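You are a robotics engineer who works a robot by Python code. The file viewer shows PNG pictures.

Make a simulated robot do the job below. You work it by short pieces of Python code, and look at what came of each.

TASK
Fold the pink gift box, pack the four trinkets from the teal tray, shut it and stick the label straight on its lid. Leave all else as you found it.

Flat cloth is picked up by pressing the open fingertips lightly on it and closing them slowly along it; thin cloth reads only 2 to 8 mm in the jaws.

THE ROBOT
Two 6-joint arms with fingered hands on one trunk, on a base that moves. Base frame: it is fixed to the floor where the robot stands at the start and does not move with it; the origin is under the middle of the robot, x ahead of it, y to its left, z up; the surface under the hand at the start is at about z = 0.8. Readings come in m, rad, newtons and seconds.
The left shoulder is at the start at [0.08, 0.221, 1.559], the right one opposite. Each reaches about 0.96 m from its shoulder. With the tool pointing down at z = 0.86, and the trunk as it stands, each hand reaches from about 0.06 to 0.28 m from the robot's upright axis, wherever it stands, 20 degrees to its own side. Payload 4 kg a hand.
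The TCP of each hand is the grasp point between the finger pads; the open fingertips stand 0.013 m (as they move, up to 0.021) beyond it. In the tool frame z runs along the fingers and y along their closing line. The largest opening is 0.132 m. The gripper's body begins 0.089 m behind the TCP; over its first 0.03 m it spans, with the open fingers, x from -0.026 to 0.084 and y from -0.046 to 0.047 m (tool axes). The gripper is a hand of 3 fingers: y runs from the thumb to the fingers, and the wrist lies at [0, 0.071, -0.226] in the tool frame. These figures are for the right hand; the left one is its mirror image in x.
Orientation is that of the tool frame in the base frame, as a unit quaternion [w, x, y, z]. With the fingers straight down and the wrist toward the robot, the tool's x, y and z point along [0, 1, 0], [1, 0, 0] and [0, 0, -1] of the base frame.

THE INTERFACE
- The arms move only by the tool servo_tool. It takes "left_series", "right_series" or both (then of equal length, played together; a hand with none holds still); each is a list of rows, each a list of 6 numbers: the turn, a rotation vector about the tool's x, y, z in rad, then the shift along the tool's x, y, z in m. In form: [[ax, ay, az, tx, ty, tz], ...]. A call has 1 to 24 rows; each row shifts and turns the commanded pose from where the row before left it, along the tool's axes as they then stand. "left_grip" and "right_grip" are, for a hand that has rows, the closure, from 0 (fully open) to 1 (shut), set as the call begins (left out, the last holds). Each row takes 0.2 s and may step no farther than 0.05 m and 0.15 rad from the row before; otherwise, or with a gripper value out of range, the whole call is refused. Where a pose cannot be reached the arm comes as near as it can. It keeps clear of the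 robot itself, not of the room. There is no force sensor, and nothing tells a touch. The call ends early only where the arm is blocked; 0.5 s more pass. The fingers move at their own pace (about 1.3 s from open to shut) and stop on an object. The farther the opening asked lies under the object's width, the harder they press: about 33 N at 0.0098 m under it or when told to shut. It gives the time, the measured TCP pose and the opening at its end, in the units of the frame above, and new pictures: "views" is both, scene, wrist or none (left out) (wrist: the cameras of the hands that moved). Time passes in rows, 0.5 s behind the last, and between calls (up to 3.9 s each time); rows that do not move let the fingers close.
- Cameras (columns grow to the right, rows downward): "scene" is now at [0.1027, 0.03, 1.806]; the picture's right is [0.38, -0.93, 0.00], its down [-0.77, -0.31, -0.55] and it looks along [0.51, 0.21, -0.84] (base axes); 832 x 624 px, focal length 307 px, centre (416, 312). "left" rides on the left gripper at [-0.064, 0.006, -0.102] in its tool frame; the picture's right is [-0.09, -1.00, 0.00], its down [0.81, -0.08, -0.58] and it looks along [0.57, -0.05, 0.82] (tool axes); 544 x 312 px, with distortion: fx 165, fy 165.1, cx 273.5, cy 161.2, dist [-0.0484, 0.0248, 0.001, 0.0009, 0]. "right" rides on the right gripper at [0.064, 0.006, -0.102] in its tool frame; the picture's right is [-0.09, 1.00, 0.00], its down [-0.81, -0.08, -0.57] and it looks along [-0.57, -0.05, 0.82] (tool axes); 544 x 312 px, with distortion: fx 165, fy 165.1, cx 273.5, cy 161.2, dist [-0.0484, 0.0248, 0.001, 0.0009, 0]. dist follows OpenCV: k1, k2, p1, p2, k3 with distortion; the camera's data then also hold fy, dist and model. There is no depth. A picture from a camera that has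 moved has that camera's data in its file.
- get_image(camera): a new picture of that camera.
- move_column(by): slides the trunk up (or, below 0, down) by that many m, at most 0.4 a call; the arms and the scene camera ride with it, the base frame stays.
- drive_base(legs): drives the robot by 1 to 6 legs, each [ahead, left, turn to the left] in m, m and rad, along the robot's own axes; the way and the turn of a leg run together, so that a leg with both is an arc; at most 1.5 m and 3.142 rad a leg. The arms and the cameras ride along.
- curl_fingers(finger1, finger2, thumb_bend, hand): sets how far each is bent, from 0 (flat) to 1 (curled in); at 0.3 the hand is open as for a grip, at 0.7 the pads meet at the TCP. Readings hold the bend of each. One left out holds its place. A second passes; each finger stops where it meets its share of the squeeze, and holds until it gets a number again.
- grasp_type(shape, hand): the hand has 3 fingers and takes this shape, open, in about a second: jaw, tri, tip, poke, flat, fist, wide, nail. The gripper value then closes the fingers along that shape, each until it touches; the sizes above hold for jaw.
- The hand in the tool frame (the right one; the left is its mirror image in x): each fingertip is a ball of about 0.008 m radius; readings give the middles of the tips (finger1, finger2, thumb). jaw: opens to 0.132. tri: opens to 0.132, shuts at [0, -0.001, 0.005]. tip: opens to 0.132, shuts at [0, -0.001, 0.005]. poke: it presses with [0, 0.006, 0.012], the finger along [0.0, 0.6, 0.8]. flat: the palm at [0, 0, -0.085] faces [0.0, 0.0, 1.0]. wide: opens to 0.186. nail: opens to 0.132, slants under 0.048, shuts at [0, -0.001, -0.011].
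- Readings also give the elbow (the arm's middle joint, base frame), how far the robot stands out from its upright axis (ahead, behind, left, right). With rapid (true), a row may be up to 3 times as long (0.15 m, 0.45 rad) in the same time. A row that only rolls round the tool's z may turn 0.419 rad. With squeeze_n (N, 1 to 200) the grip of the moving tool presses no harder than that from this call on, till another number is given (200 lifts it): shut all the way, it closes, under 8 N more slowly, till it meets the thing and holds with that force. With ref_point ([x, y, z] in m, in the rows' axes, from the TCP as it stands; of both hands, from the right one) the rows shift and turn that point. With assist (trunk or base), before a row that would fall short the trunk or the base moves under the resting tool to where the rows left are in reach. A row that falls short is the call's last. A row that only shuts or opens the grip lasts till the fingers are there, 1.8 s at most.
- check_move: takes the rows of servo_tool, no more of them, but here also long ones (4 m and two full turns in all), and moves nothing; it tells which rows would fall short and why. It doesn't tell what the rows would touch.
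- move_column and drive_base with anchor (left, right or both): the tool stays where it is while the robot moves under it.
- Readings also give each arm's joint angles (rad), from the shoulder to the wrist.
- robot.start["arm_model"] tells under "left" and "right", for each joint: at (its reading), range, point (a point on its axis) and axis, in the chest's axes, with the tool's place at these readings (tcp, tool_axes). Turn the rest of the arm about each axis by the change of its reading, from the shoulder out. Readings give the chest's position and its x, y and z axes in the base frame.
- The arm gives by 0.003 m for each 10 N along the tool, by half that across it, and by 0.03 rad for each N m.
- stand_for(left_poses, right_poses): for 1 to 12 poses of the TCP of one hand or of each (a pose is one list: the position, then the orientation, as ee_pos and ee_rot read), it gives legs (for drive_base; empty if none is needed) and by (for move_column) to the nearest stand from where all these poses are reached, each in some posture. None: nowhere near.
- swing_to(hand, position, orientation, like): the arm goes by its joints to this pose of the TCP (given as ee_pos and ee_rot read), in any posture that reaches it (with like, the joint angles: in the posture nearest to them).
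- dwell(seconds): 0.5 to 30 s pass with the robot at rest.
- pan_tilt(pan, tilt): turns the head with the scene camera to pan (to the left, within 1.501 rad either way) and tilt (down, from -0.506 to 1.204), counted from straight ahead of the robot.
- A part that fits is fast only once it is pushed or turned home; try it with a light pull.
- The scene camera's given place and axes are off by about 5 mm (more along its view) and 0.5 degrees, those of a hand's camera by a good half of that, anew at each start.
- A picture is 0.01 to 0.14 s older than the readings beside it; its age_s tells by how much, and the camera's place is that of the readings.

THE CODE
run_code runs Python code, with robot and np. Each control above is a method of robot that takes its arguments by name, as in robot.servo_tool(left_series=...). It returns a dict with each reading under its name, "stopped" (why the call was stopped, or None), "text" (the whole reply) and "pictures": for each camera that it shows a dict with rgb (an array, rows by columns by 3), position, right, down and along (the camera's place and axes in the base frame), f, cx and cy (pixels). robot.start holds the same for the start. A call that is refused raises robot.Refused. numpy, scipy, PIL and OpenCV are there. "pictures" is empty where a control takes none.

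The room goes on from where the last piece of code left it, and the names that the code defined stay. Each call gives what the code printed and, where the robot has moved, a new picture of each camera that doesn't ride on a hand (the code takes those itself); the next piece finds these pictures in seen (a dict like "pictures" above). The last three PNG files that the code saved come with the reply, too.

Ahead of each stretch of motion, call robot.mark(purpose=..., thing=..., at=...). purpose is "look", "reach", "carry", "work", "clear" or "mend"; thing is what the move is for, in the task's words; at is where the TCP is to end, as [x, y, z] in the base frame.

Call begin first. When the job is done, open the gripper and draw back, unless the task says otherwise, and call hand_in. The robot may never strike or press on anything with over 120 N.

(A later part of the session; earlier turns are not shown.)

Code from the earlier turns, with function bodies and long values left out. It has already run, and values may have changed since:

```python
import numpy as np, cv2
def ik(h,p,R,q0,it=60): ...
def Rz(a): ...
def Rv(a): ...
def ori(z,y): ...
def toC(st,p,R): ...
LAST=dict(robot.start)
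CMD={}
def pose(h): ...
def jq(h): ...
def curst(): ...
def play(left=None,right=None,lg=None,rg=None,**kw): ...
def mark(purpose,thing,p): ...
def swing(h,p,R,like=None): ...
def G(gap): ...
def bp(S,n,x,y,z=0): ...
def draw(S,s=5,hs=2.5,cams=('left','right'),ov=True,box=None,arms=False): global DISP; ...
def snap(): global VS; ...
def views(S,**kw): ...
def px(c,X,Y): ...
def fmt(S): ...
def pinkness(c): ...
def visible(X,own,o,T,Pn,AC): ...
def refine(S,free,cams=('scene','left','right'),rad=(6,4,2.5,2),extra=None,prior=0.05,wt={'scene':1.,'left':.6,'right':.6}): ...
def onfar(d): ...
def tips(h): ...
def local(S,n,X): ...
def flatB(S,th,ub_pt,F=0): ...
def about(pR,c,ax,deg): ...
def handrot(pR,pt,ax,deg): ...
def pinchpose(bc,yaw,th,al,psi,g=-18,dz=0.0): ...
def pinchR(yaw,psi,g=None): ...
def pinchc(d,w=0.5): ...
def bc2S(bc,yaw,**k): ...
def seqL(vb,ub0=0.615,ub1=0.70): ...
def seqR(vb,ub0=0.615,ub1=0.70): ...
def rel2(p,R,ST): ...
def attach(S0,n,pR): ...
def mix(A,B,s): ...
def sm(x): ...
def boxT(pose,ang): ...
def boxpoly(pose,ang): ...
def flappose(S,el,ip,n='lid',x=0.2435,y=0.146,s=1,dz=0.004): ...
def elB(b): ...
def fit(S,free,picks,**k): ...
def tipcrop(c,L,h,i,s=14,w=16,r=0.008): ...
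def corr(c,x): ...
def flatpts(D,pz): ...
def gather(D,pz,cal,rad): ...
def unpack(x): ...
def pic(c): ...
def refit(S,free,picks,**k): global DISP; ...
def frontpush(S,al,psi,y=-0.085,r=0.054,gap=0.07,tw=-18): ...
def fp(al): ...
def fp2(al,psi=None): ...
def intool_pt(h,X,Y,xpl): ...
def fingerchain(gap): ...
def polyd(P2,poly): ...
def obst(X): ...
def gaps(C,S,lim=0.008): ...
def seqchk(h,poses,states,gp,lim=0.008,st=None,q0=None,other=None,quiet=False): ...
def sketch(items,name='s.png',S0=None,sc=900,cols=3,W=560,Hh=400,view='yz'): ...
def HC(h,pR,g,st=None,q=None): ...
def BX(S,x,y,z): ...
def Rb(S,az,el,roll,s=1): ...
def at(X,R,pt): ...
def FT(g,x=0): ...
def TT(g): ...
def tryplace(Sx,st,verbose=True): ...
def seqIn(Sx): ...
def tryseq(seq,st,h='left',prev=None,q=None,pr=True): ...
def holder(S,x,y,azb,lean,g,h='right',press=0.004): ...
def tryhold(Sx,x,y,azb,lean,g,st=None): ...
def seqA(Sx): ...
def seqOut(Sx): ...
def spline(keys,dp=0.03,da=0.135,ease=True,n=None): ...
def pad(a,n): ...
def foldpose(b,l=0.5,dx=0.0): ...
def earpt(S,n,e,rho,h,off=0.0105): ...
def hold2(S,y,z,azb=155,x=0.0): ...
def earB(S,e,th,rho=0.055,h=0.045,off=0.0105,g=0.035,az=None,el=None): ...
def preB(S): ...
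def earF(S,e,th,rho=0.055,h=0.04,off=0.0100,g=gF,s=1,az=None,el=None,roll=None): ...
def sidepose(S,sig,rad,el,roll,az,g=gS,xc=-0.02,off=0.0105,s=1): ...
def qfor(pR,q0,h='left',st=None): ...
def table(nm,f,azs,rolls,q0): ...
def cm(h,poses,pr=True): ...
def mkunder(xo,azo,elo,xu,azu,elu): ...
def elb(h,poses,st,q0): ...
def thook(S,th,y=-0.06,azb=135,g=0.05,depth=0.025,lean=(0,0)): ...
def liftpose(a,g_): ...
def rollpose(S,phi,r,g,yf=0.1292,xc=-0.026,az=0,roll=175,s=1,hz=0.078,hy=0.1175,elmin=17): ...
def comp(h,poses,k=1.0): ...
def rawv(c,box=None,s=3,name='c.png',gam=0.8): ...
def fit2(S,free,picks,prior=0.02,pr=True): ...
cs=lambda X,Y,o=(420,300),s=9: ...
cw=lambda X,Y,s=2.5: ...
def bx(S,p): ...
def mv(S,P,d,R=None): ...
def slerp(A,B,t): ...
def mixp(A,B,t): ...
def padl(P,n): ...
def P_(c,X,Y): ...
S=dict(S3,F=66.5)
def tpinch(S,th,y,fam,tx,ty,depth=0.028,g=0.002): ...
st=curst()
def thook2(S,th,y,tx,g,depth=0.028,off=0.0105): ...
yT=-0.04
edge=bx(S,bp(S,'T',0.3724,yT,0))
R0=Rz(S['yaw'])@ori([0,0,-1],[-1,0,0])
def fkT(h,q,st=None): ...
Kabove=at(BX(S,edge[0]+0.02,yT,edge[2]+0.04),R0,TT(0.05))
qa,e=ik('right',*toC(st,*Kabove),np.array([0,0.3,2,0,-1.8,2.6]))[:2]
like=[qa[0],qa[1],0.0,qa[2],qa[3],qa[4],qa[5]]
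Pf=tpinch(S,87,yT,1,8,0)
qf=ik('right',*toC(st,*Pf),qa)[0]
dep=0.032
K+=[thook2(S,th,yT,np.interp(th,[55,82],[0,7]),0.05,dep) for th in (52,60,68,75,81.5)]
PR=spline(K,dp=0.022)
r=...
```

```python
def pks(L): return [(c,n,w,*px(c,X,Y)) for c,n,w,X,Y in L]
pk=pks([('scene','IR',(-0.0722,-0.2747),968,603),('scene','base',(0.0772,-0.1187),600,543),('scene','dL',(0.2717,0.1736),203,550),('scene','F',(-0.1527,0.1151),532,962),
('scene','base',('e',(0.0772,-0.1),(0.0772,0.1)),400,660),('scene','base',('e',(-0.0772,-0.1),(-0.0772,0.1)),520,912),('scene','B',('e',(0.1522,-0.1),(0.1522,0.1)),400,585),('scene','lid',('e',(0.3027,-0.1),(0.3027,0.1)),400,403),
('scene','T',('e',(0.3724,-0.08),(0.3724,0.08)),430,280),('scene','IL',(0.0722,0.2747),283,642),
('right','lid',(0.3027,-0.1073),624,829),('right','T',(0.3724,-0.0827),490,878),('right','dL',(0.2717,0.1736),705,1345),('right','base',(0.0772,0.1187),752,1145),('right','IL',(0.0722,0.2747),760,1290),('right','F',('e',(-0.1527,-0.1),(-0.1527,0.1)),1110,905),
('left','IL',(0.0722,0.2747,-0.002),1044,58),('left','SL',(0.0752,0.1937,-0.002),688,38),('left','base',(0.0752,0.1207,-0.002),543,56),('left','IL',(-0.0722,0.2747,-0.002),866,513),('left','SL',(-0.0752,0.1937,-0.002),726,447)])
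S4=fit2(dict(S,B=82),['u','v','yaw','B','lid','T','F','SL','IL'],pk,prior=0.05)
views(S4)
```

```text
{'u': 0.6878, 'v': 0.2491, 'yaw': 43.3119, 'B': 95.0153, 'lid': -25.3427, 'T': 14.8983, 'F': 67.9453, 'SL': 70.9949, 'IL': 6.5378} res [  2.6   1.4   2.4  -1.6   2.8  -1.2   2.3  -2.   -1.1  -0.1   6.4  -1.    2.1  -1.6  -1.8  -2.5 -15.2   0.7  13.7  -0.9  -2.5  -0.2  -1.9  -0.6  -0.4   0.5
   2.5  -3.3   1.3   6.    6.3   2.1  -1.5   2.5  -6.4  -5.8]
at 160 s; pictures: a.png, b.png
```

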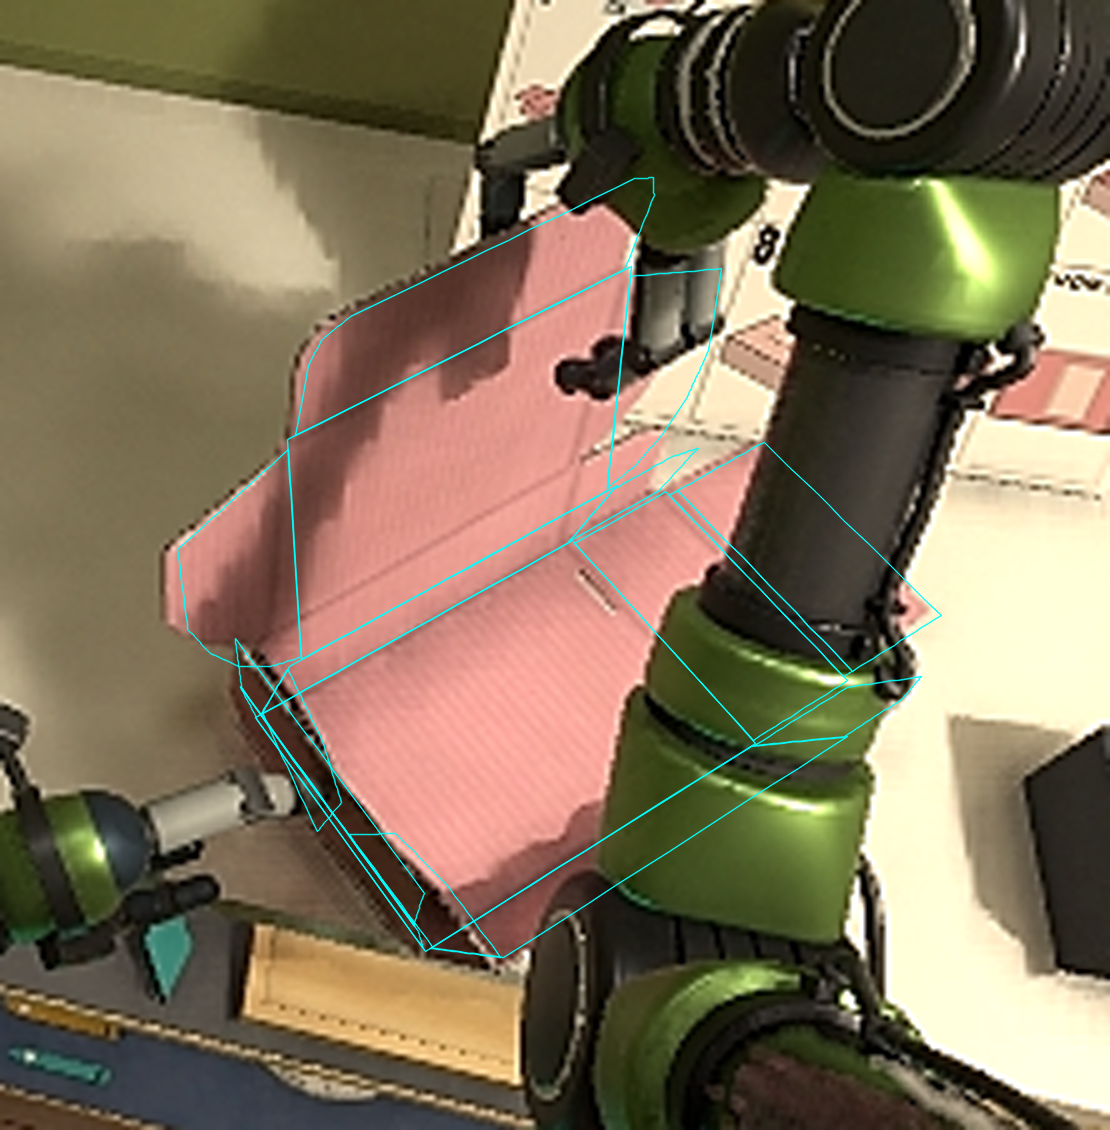

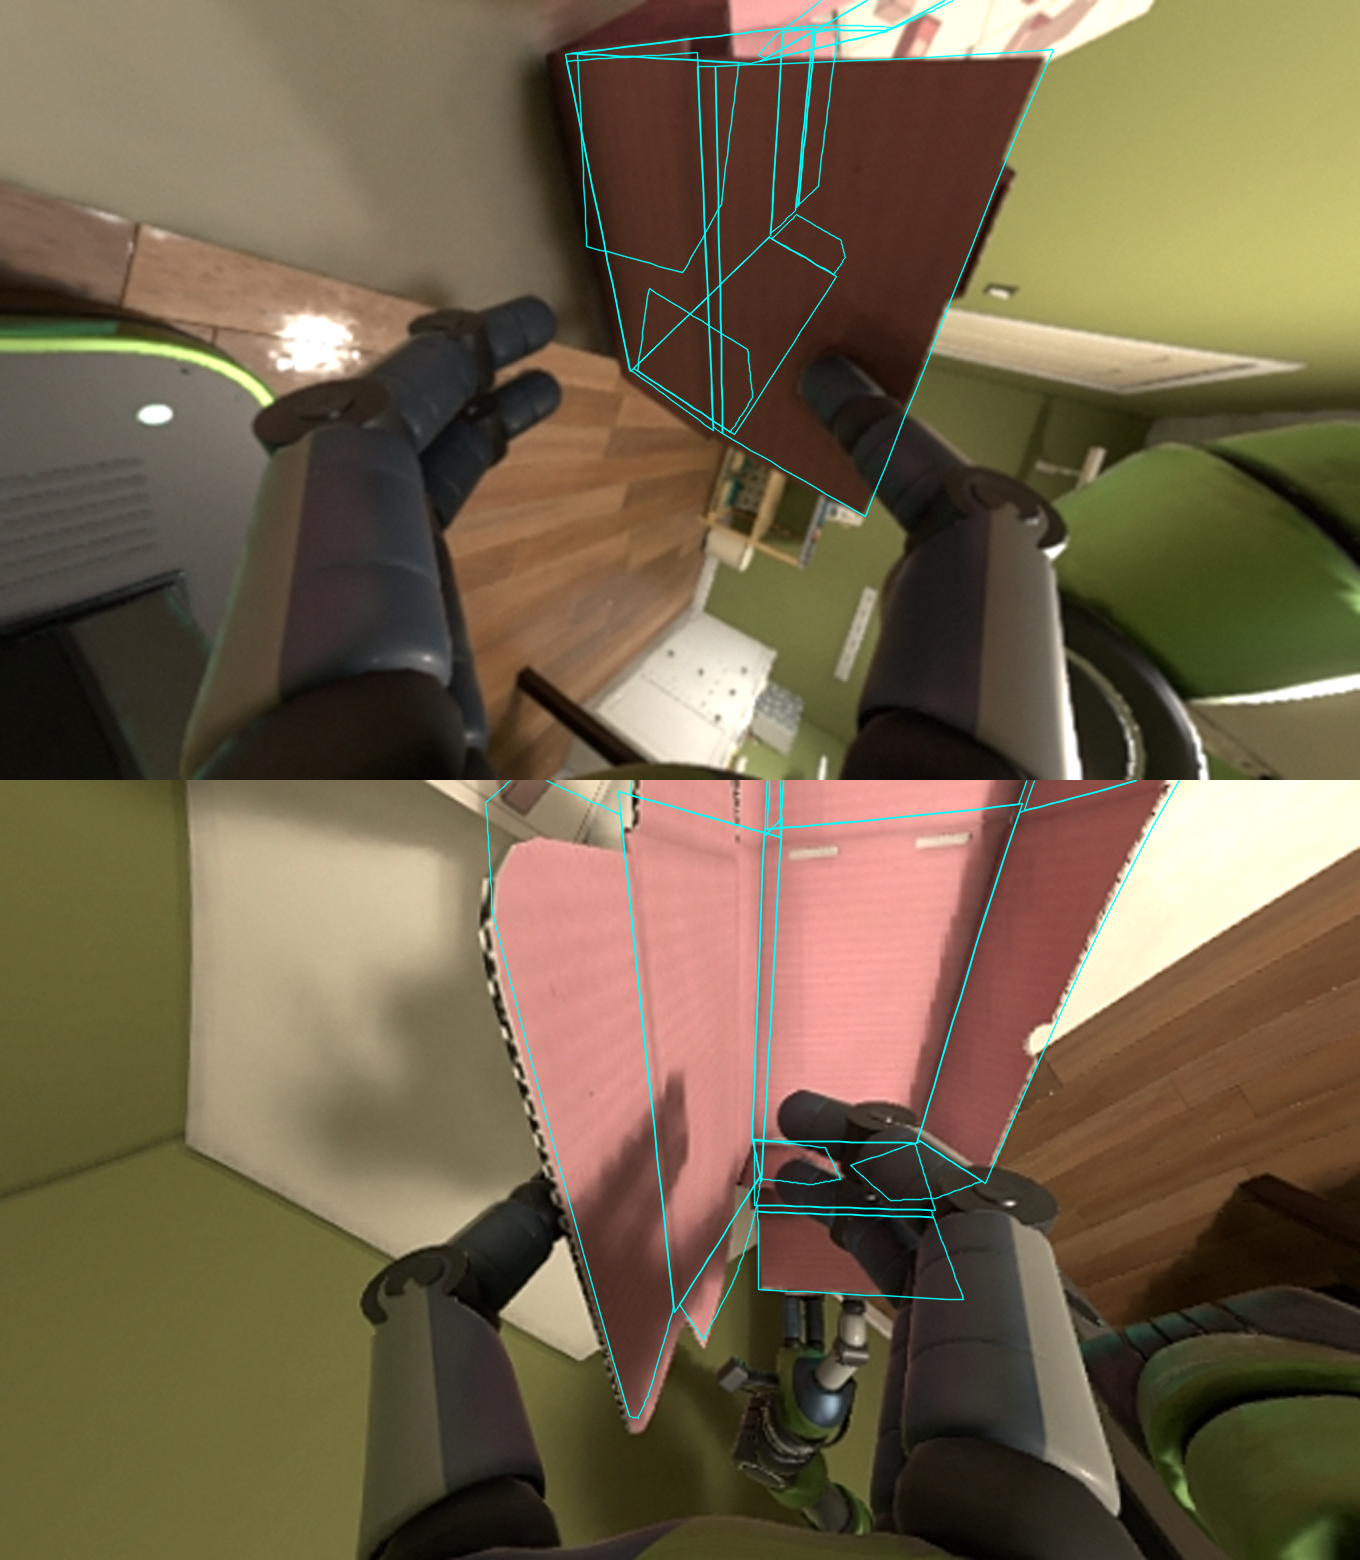

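```python
pk2=[p for i,p in enumerate(pk) if i not in (7,11)]
S4=fit2(dict(S,B=80,u=0.688,v=0.255,yaw=44,lid=0,T=0),['u','v','yaw','B','F','SL','IL'],pk2,prior=0.05)
views(S4)
```

```text
{'u': 0.6862, 'v': 0.2549, 'yaw': 44.4754, 'B': 80.0163, 'F': 65.0087, 'SL': 74.4807, 'IL': 1.2376} res [-0.5 -0.2 -0.5 -1.9  0.9 -0.1  1.9 -0.  -1.8 -0.6 -1.1  0.7 -2.9 -1.1 -0.7 -1.5  0.2  2.4 -0.4  0.5 -0.5  1.5 -0.8  5.1 -1.   1.4  6.3  1.2  2.4 -1.   4.1
 -5.1 -5.7]
at 160 s; pictures: a.png, b.png
```

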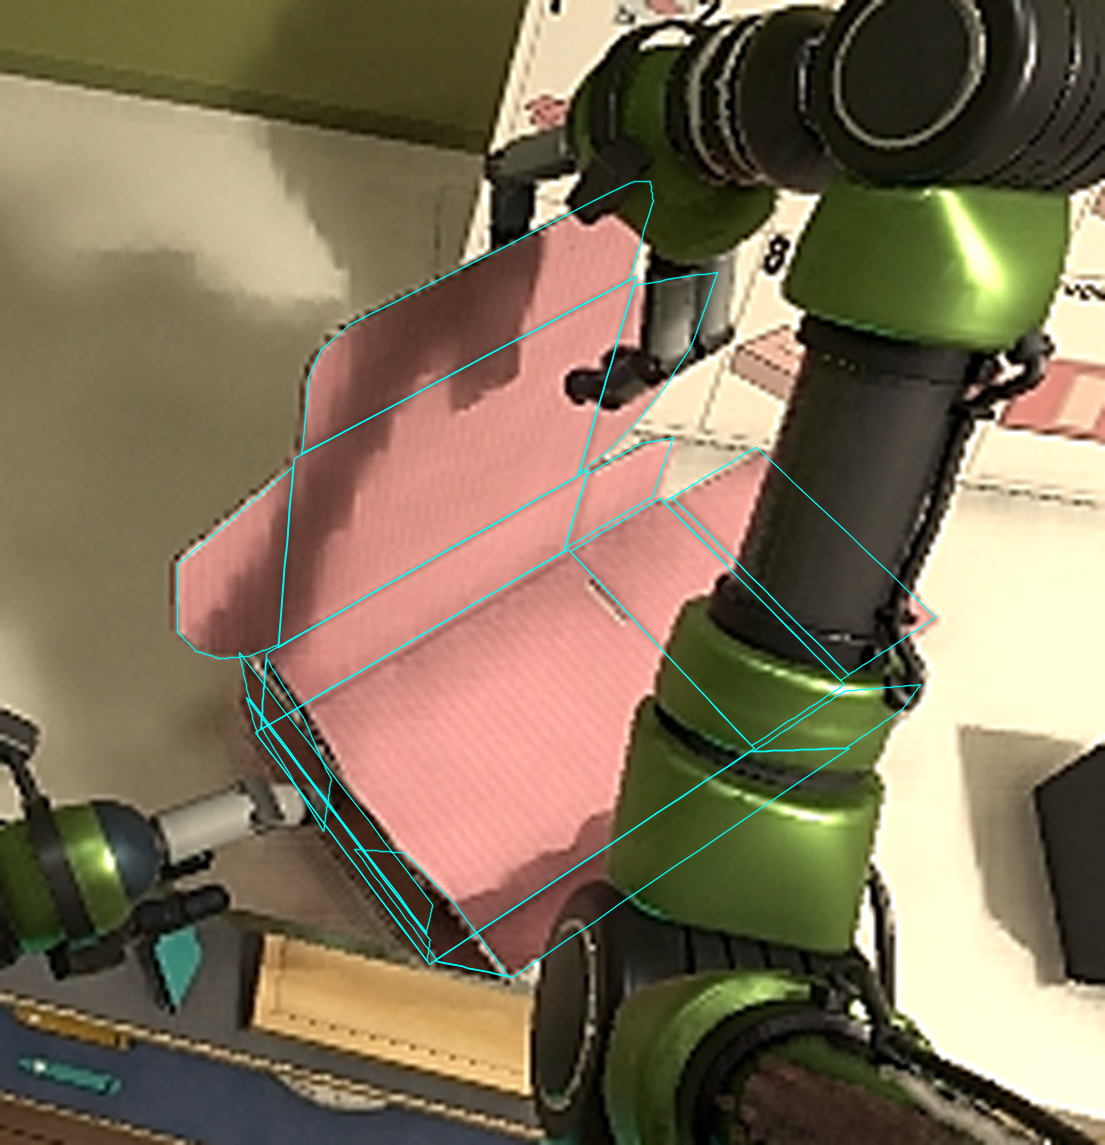

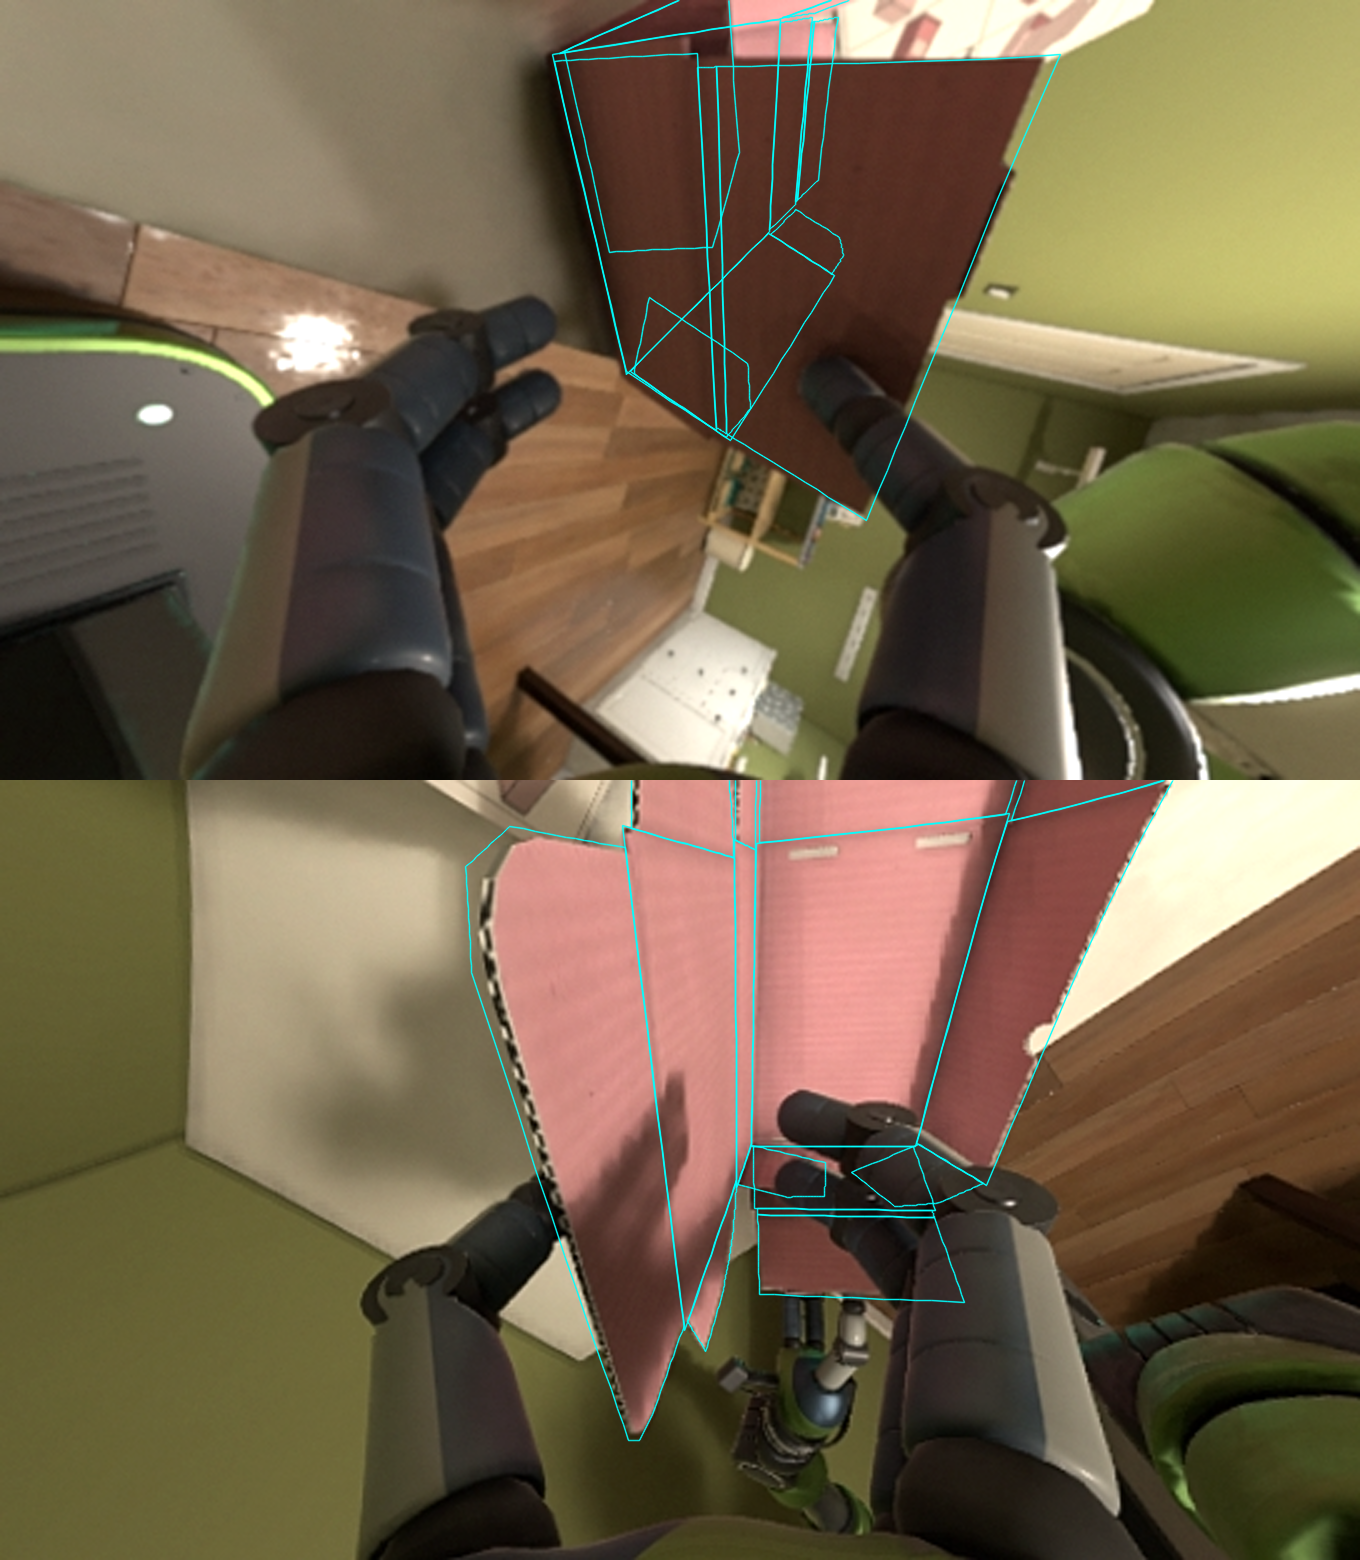

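```python
S=dict(S4,eBL=78,eFL=78,IL=2,F=66.5)
cur=bx(S,CMD['right'][0]);print(cur)
tgt=bx(S,bp(dict(S,B=88),'T',0.3724-0.032,cur[1],-0.001));print(tgt)
Pp=(BX(S,tgt[0],cur[1],cur[2]),Rz(S['yaw'])@Rv(-6)@ori([0,0,-1],[-1,0,0]))
PR=[mixp(CMD['right'],Pp,0.6),Pp,Pp,Pp,Pp]
if cm('right',PR):
    mark('work','pink gift box: hold the back wall upright by the tuck flap',Pp[0])
    r=play(right=PR,rg=1.0,squeeze_n=15)
    S['B']=88;snap();views(S)
```

```text
[ 0.0988 -0.0222  0.2589]
[ 0.0874 -0.0222  0.263 ]
   CM: every row is in reach
left p [0.5552 0.3943 0.8928] err mm [-1.1 -1.1 -1.1] deg [ 0.  -0.1 -0.5] gap 0.0716 q [-0.56 -0.35  1.87  1.89 -0.74  1.21]
right p [0.7653 0.3008 1.0625] err mm [1.3 0.5 0.6] deg [-0.1 -0.1  0.1] gap 0.01 q [ 0.24  0.34  2.16  0.55 -1.82  2.69]
at 162 s; pictures: scene, a.png, b.png
```

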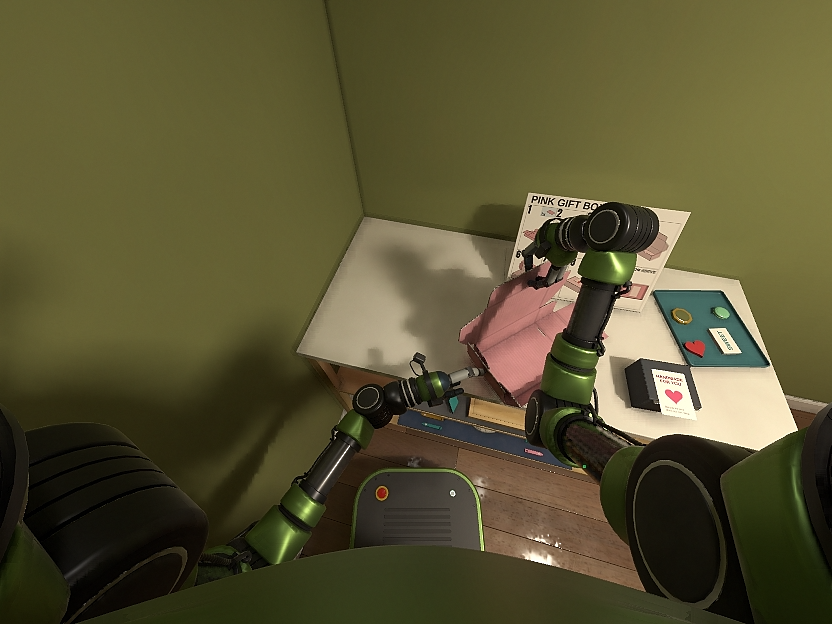

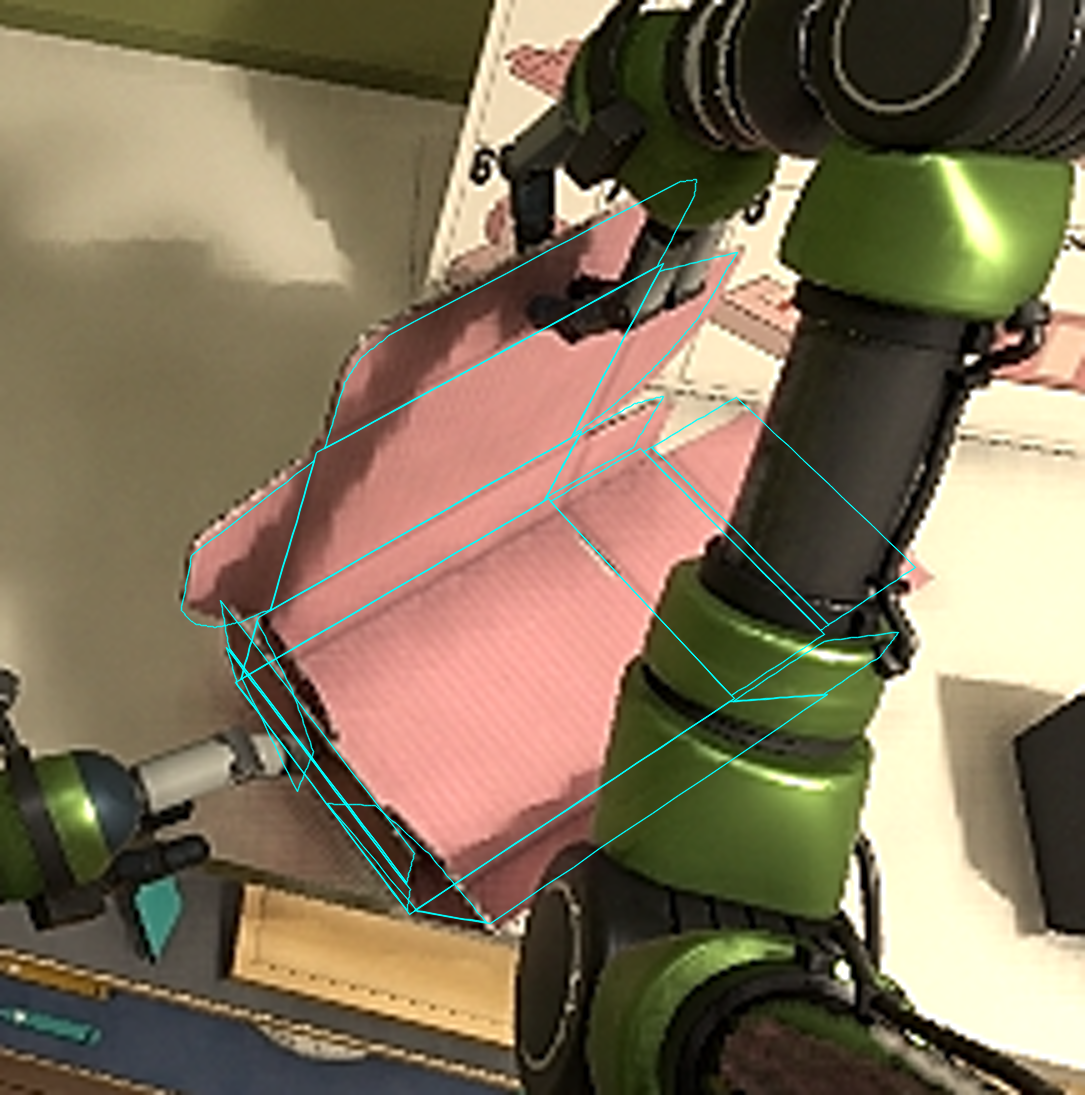

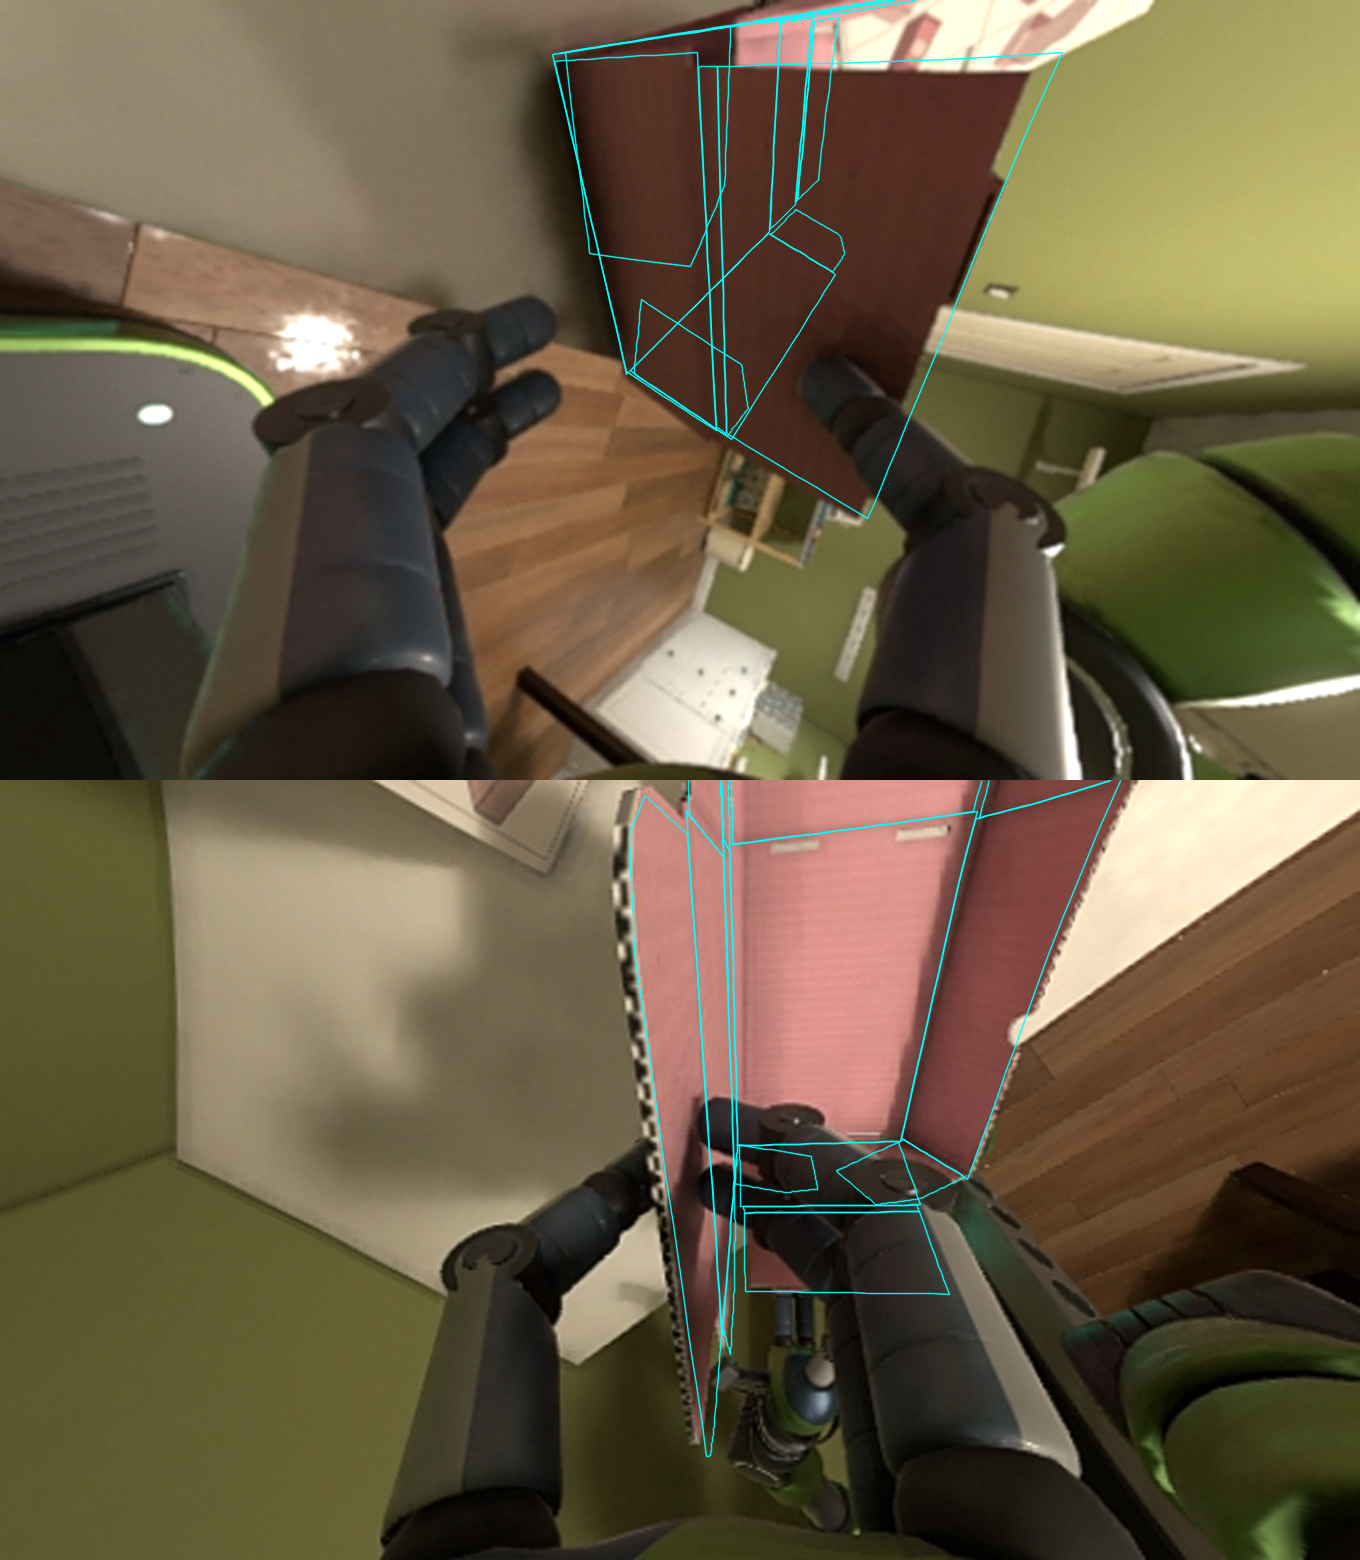

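```python
r=robot.get_image(camera='right');print({k:r[k] for k in r if 'gap' in k or k=='t' or 'tips' in k or 'bend' in k})
snap();views(S)
```

```text
{}
at 162 s; pictures: a.png, b.png
```

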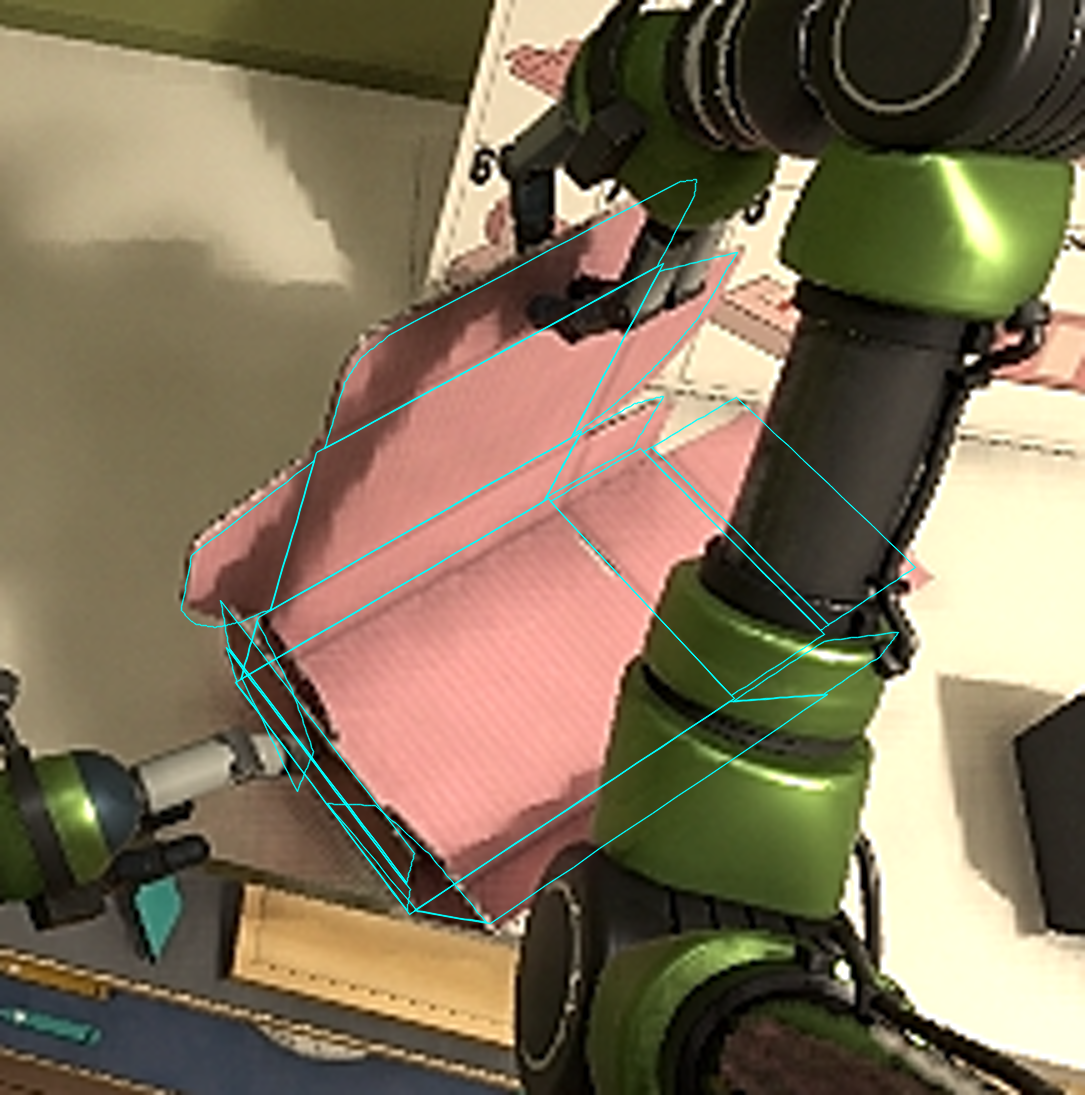

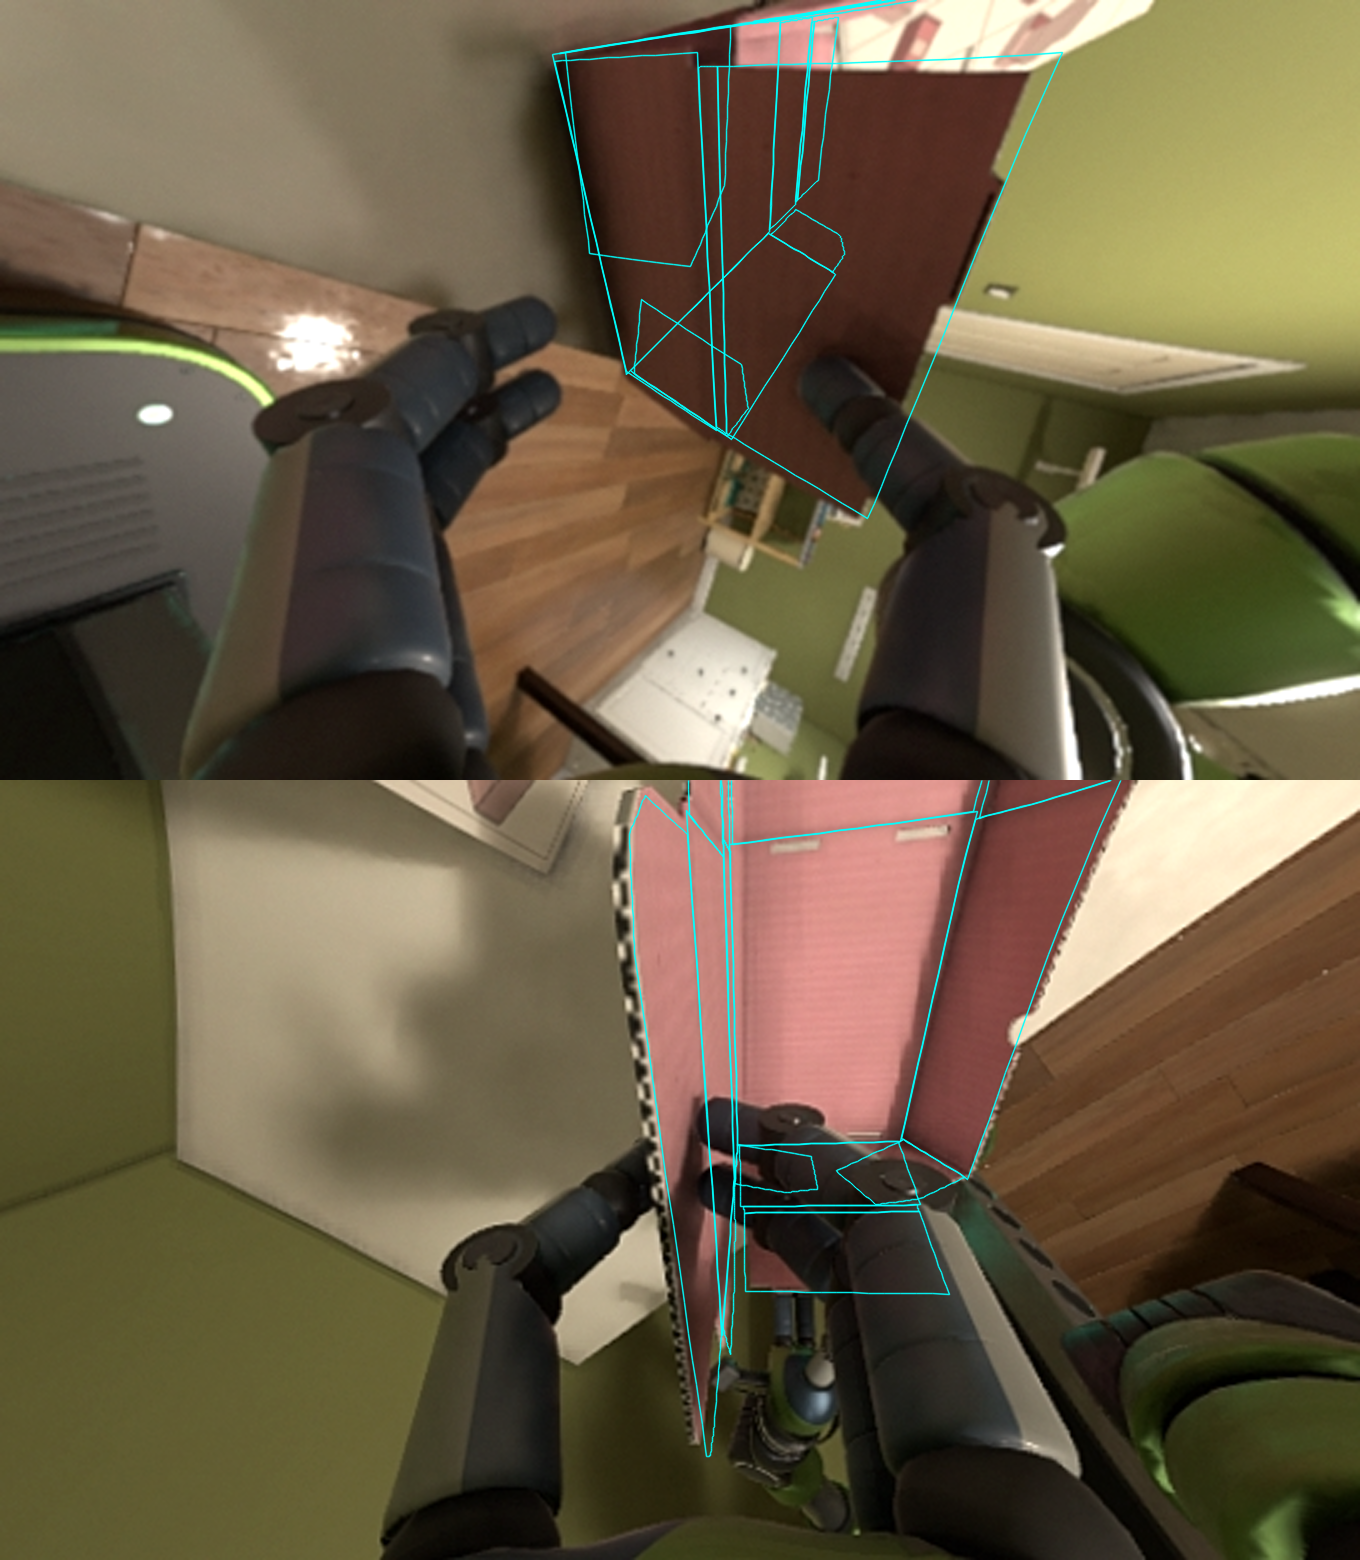

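```python
print(LAST['right_fingertips'],LAST['right_bend'])
pk=pks([('scene','IR',(-0.0722,-0.2747),935,577),('scene','base',(0.0772,-0.1187),560,511),('scene','dL',(0.2717,0.1736),192,543),('scene','F',(-0.1527,0.1151),496,927),
('scene','base',('e',(0.0772,-0.1),(0.0772,0.1)),400,602),('scene','base',('e',(-0.0772,-0.1),(-0.0772,0.1)),520,852),
('scene','T',('e',(0.3724,-0.08),(0.3724,0.08)),440,295),('scene','IL',(0.0722,0.2747),260,619),
('right','lid',(0.3027,-0.1073),682,814),('right','base',(0.0772,-0.1187),742,835),('right','IL',(0.0722,0.2747),751,1287),('right','F',('e',(-0.1527,-0.1),(-0.1527,0.1)),1075,910),
('left','IL',(0.0722,0.2747,-0.002),1030,72),('left','base',(0.0752,0.1207,-0.002),560,62),('left','IL',(-0.0722,0.2747,-0.002),860,514),('left','SL',(-0.0752,0.1937,-0.002),722,445)])
S5=fit2(S,['u','v','yaw','B','F','SL'],pk,prior=0.05)
print('left tips',[np.round(bx(S5,pose('left')[0]+pose('left')[1]@np.array(t)),4) for t in LAST['left_fingertips']])
print(bx(S5,pose('right')[0]))
```

```text
[[0.0114, 0.0131, 0.0045], [-0.0121, 0.011, 0.0061], [-0.0008, -0.0161, 0.0031]] [0.67, 0.67, 0.66]
{'u': 0.6832, 'v': 0.2507, 'yaw': 43.9018, 'B': 86.1056, 'F': 67.413, 'SL': 74.7609} res [-1.8 -0.1 -0.7 -1.3 -0.3  1.  -0.5  0.2 -1.3 -0.2  0.1 -6.3 -3.1 -0.9 -5.  -1.4  2.  -0.6  0.8  0.1  6.9  3.1 -3.   4.8  1.7  4.1 -3.1 -3.3]
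left tips [array([0.0256, 0.2052, 0.051 ]), array([0.0018, 0.2108, 0.0496]), array([-0.0005,  0.1658,  0.1266])]
[ 0.0939 -0.0209  0.2595]
at 162 s; pictures: none, as the robot has not moved
```

```python
S=dict(S5,SL=74.5)
def rollp(S,phi,r,g,xc=-0.008,s=1,yf=0.1292,tx=7,hy=0.1175,hz=0.078,elmin=17,roll=180,el=None):
    a=np.radians(phi);ty=hy-r*np.sin(a)+0.0105*np.cos(a);tz=hz+r*np.cos(a)+0.0105*np.sin(a);d=g+0.017
    if el is None: el=max(elmin,np.degrees(np.arcsin(np.clip((yf-ty)/d,-1,1))))
    e=np.radians(el);t=np.radians(tx)
    rear=np.array([-np.sin(t),s*np.cos(e)*np.cos(t),np.sin(e)*np.cos(t)]);up=np.array([0,-s*np.sin(e),np.cos(e)])
    rr=np.radians(roll);R=Rz(S['yaw'])@ori(-rear,up*np.cos(rr)+np.cross(rear,up)*s*np.sin(rr))
    return at(BX(S,xc,s*ty,tz),R,TT(g))
def tipsb(S,P,g): return [np.round(bx(S,P[0]+P[1]@np.array(t)),4) for t in (FT(g,0.012),FT(g,-0.012),TT(g))]
K=[CMD['left']]+[rollp(S,a,r_,0.07,xc=x,roll=ro) for a,r_,x,ro in ((-12,0.056,-0.004,172),(5,0.057,-0.006,174),(25,0.057,-0.008,176),(45,0.056,-0.008,178),(58,0.055,-0.008,180),(70,0.054,-0.008,180))]
for k in K: print(tipsb(S,k,0.07))
PL=spline(K,dp=0.012,da=0.08)
def stt(P):
    t=tipsb(S,P,0.07)[2];a=np.degrees(np.arctan2(0.1175-t[1],t[2]-0.078))+10.5
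    return dict(S,SL=90,tL=a/2,IL=a/2,eBL=88,eFL=88) if a>0 else dict(S,SL=90+a*0.42)
CRr=HC('right',pose('right'),0.003)
seqchk('left',PL,[stt(P) for P in PL],[0.07]*len(PL),0.008,other=CRr)
print(len(PL));cm('left',PL)
```

```text
[array([0.0035, 0.2112, 0.0505]), array([0.027 , 0.2065, 0.0523]), array([0.0011, 0.1675, 0.1267])]
[array([-0.0037,  0.1642,  0.0463]), array([0.0199, 0.166 , 0.0504]), array([-0.004 ,  0.1394,  0.1306])]
[array([-0.0087,  0.1474,  0.0514]), array([0.015 , 0.1494, 0.0546]), array([-0.006 ,  0.123 ,  0.1357])]
[array([-0.0137,  0.1278,  0.05  ]), array([0.01  , 0.13  , 0.0525]), array([-0.008 ,  0.1029,  0.1341])]
[array([-0.0168,  0.1276,  0.0485]), array([0.007 , 0.1297, 0.0507]), array([-0.008 ,  0.0853,  0.125 ])]
[array([-0.0198,  0.1272,  0.0454]), array([0.004 , 0.1296, 0.0472]), array([-0.008 ,  0.0764,  0.1161])]
[array([-0.0198,  0.1274,  0.0406]), array([0.004 , 0.1295, 0.0426]), array([-0.008 ,  0.0703,  0.1063])]
left 15 rows; ikerr 0.0001 margin [ 0.93  0.8   0.72 -0.48  1.3   1.89] max step 0.50 other (np.float64(0.054), 'body', 'elbow', 14) q end [-0.94 -0.16  1.8   3.24  0.11 -0.17]
    ('th2', 'IL') rows 0-14 min -3.9 mm at 14
    ('f12', 'SL') rows 7-14 min -1.2 mm at 9
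    ('f22', 'eFL') rows 7-14 min -1.5 mm at 9
    ('f22', 'SL') rows 7-14 min -3.4 mm at 9
    ('f12', 'eBL') rows 8-14 min -0.2 mm at 9
15
   CM: left hand would fall short: row 7, 9 (row 7: joint 4 at its end (1 is at the shoulder); short by 0.008 m and 0.017 rad; another posture of the arm reaches the last pose; with assist the robot looks for a place from which the rows are in reach)
at 162 s; pictures: scene
```

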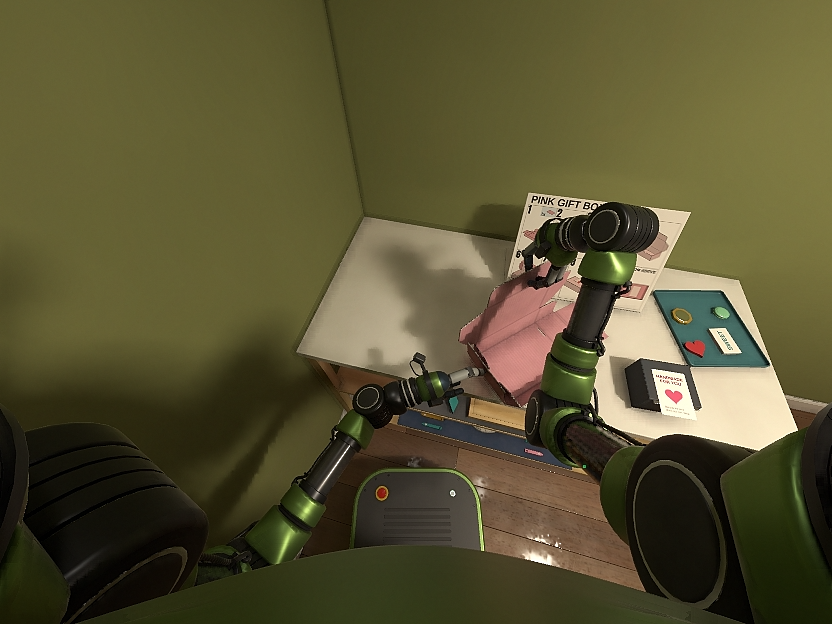

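```python
st=curst();qL=jq('left');print(qL)
stages=[(-12,0.056,0.07),(5,0.057,0.07),(25,0.057,0.07),(45,0.056,0.07),(58,0.055,0.07),(70,0.054,0.07),(90,0.05,0.058),(120,0.045,0.042),(150,0.04,0.024),(180,0.04,0.011)]
def both(h,P,q0):
    q,e=ik(h,*toC(st,*P),np.array(q0))[:2];return q,e
for tx,ro in((7,180),(0,180),(-5,180),(0,168),(7,168),(15,168),(15,180),(15,192),(7,192)):
    q=qL.copy();o=[]
    for a,r_,g in stages:
        P=rollp(S,a,r_,g,tx=tx,roll=ro);q,e=both('left',P,q);o.append('%5.2f %5.2f %5.2f'%tuple(q[3:]))
    print(tx,ro,' | '.join(o))
```

```text
[-0.555 -0.354  1.868  1.887 -0.737  1.213]
7 180  3.09 -0.62  0.02 |  3.10 -0.60  0.00 |  3.12 -0.58 -0.01 |  3.06 -0.22  0.02 |  2.65 -0.03  0.42 |  3.24  0.11 -0.18 |  3.14  0.44 -0.10 |  3.11  0.81 -0.10 |  3.10  1.06 -0.11 |  3.17  0.25 -0.13
0 180  2.77 -0.66  0.40 |  2.78 -0.64  0.39 |  2.79 -0.61  0.38 |  2.37 -0.29  0.78 |  1.67 -0.20  1.48 |  1.04 -0.22  2.11 |  0.37 -0.48  2.76 |  0.18 -0.83  2.94 |  0.12 -1.08  2.99 |  0.62 -0.32  2.50
-5 180  2.58 -0.73  0.63 |  2.59 -0.70  0.62 |  2.60 -0.67  0.61 |  2.14 -0.40  1.07 |  1.64 -0.33  1.57 |  1.24 -0.34  1.96 |  0.59 -0.53  2.61 |  0.32 -0.85  2.87 |  0.23 -1.09  2.96 |  0.88 -0.41  2.30
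0 168  2.47 -0.76  0.50 |  2.48 -0.73  0.50 |  2.48 -0.70  0.49 |  2.01 -0.46  0.98 |  1.58 -0.40  1.41 |  1.26 -0.41  1.73 |  0.69 -0.59  2.32 |  0.40 -0.89  2.61 |  0.29 -1.12  2.72 |  0.94 -0.46  2.04
7 168  2.72 -0.65  0.20 |  2.73 -0.62  0.19 |  2.73 -0.60  0.18 |  2.25 -0.29  0.66 |  1.54 -0.22  1.37 |  1.01 -0.26  1.90 |  0.40 -0.51  2.51 |  0.21 -0.86  2.69 |  0.14 -1.10  2.75 |  0.60 -0.34  2.29
15 168  3.10 -0.60 -0.25 |  3.11 -0.57 -0.26 |  3.12 -0.55 -0.27 |  3.07 -0.19 -0.24 |  1.60 -0.01  1.22 |  0.06 -0.13  2.75 | -0.01 -0.46  2.80 | -0.03 -0.83  2.81 | -0.04 -1.08  2.80 | -0.04 -0.27  2.85
15 180  3.46 -0.67 -0.42 |  3.47 -0.64 -0.43 |  3.48 -0.62 -0.44 |  3.84 -0.31 -0.84 |  4.47 -0.20 -1.50 |  5.11 -0.21 -2.14 |  5.83 -0.45 -2.90 |  6.01 -0.80 -3.12 |  6.06 -1.04 -3.20 |  5.56 -0.30 -2.61
15 192  3.76 -0.76 -0.52 |  3.76 -0.74 -0.53 |  3.77 -0.72 -0.55 |  4.18 -0.47 -1.01 |  4.56 -0.40 -1.42 |  4.86 -0.40 -1.74 |  5.47 -0.55 -2.40 |  5.77 -0.83 -2.77 |  5.87 -1.05 -2.91 |  5.19 -0.43 -2.09
7 192  3.47 -0.64 -0.17 |  3.48 -0.62 -0.18 |  3.50 -0.60 -0.20 |  3.90 -0.29 -0.65 |  4.60 -0.20 -1.37 |  5.20 -0.22 -1.99 |  5.84 -0.48 -2.67 |  6.01 -0.82 -2.89 |  6.05 -1.06 -2.97 |  5.65 -0.31 -2.45
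at 162 s; pictures: none, as the robot has not moved
```

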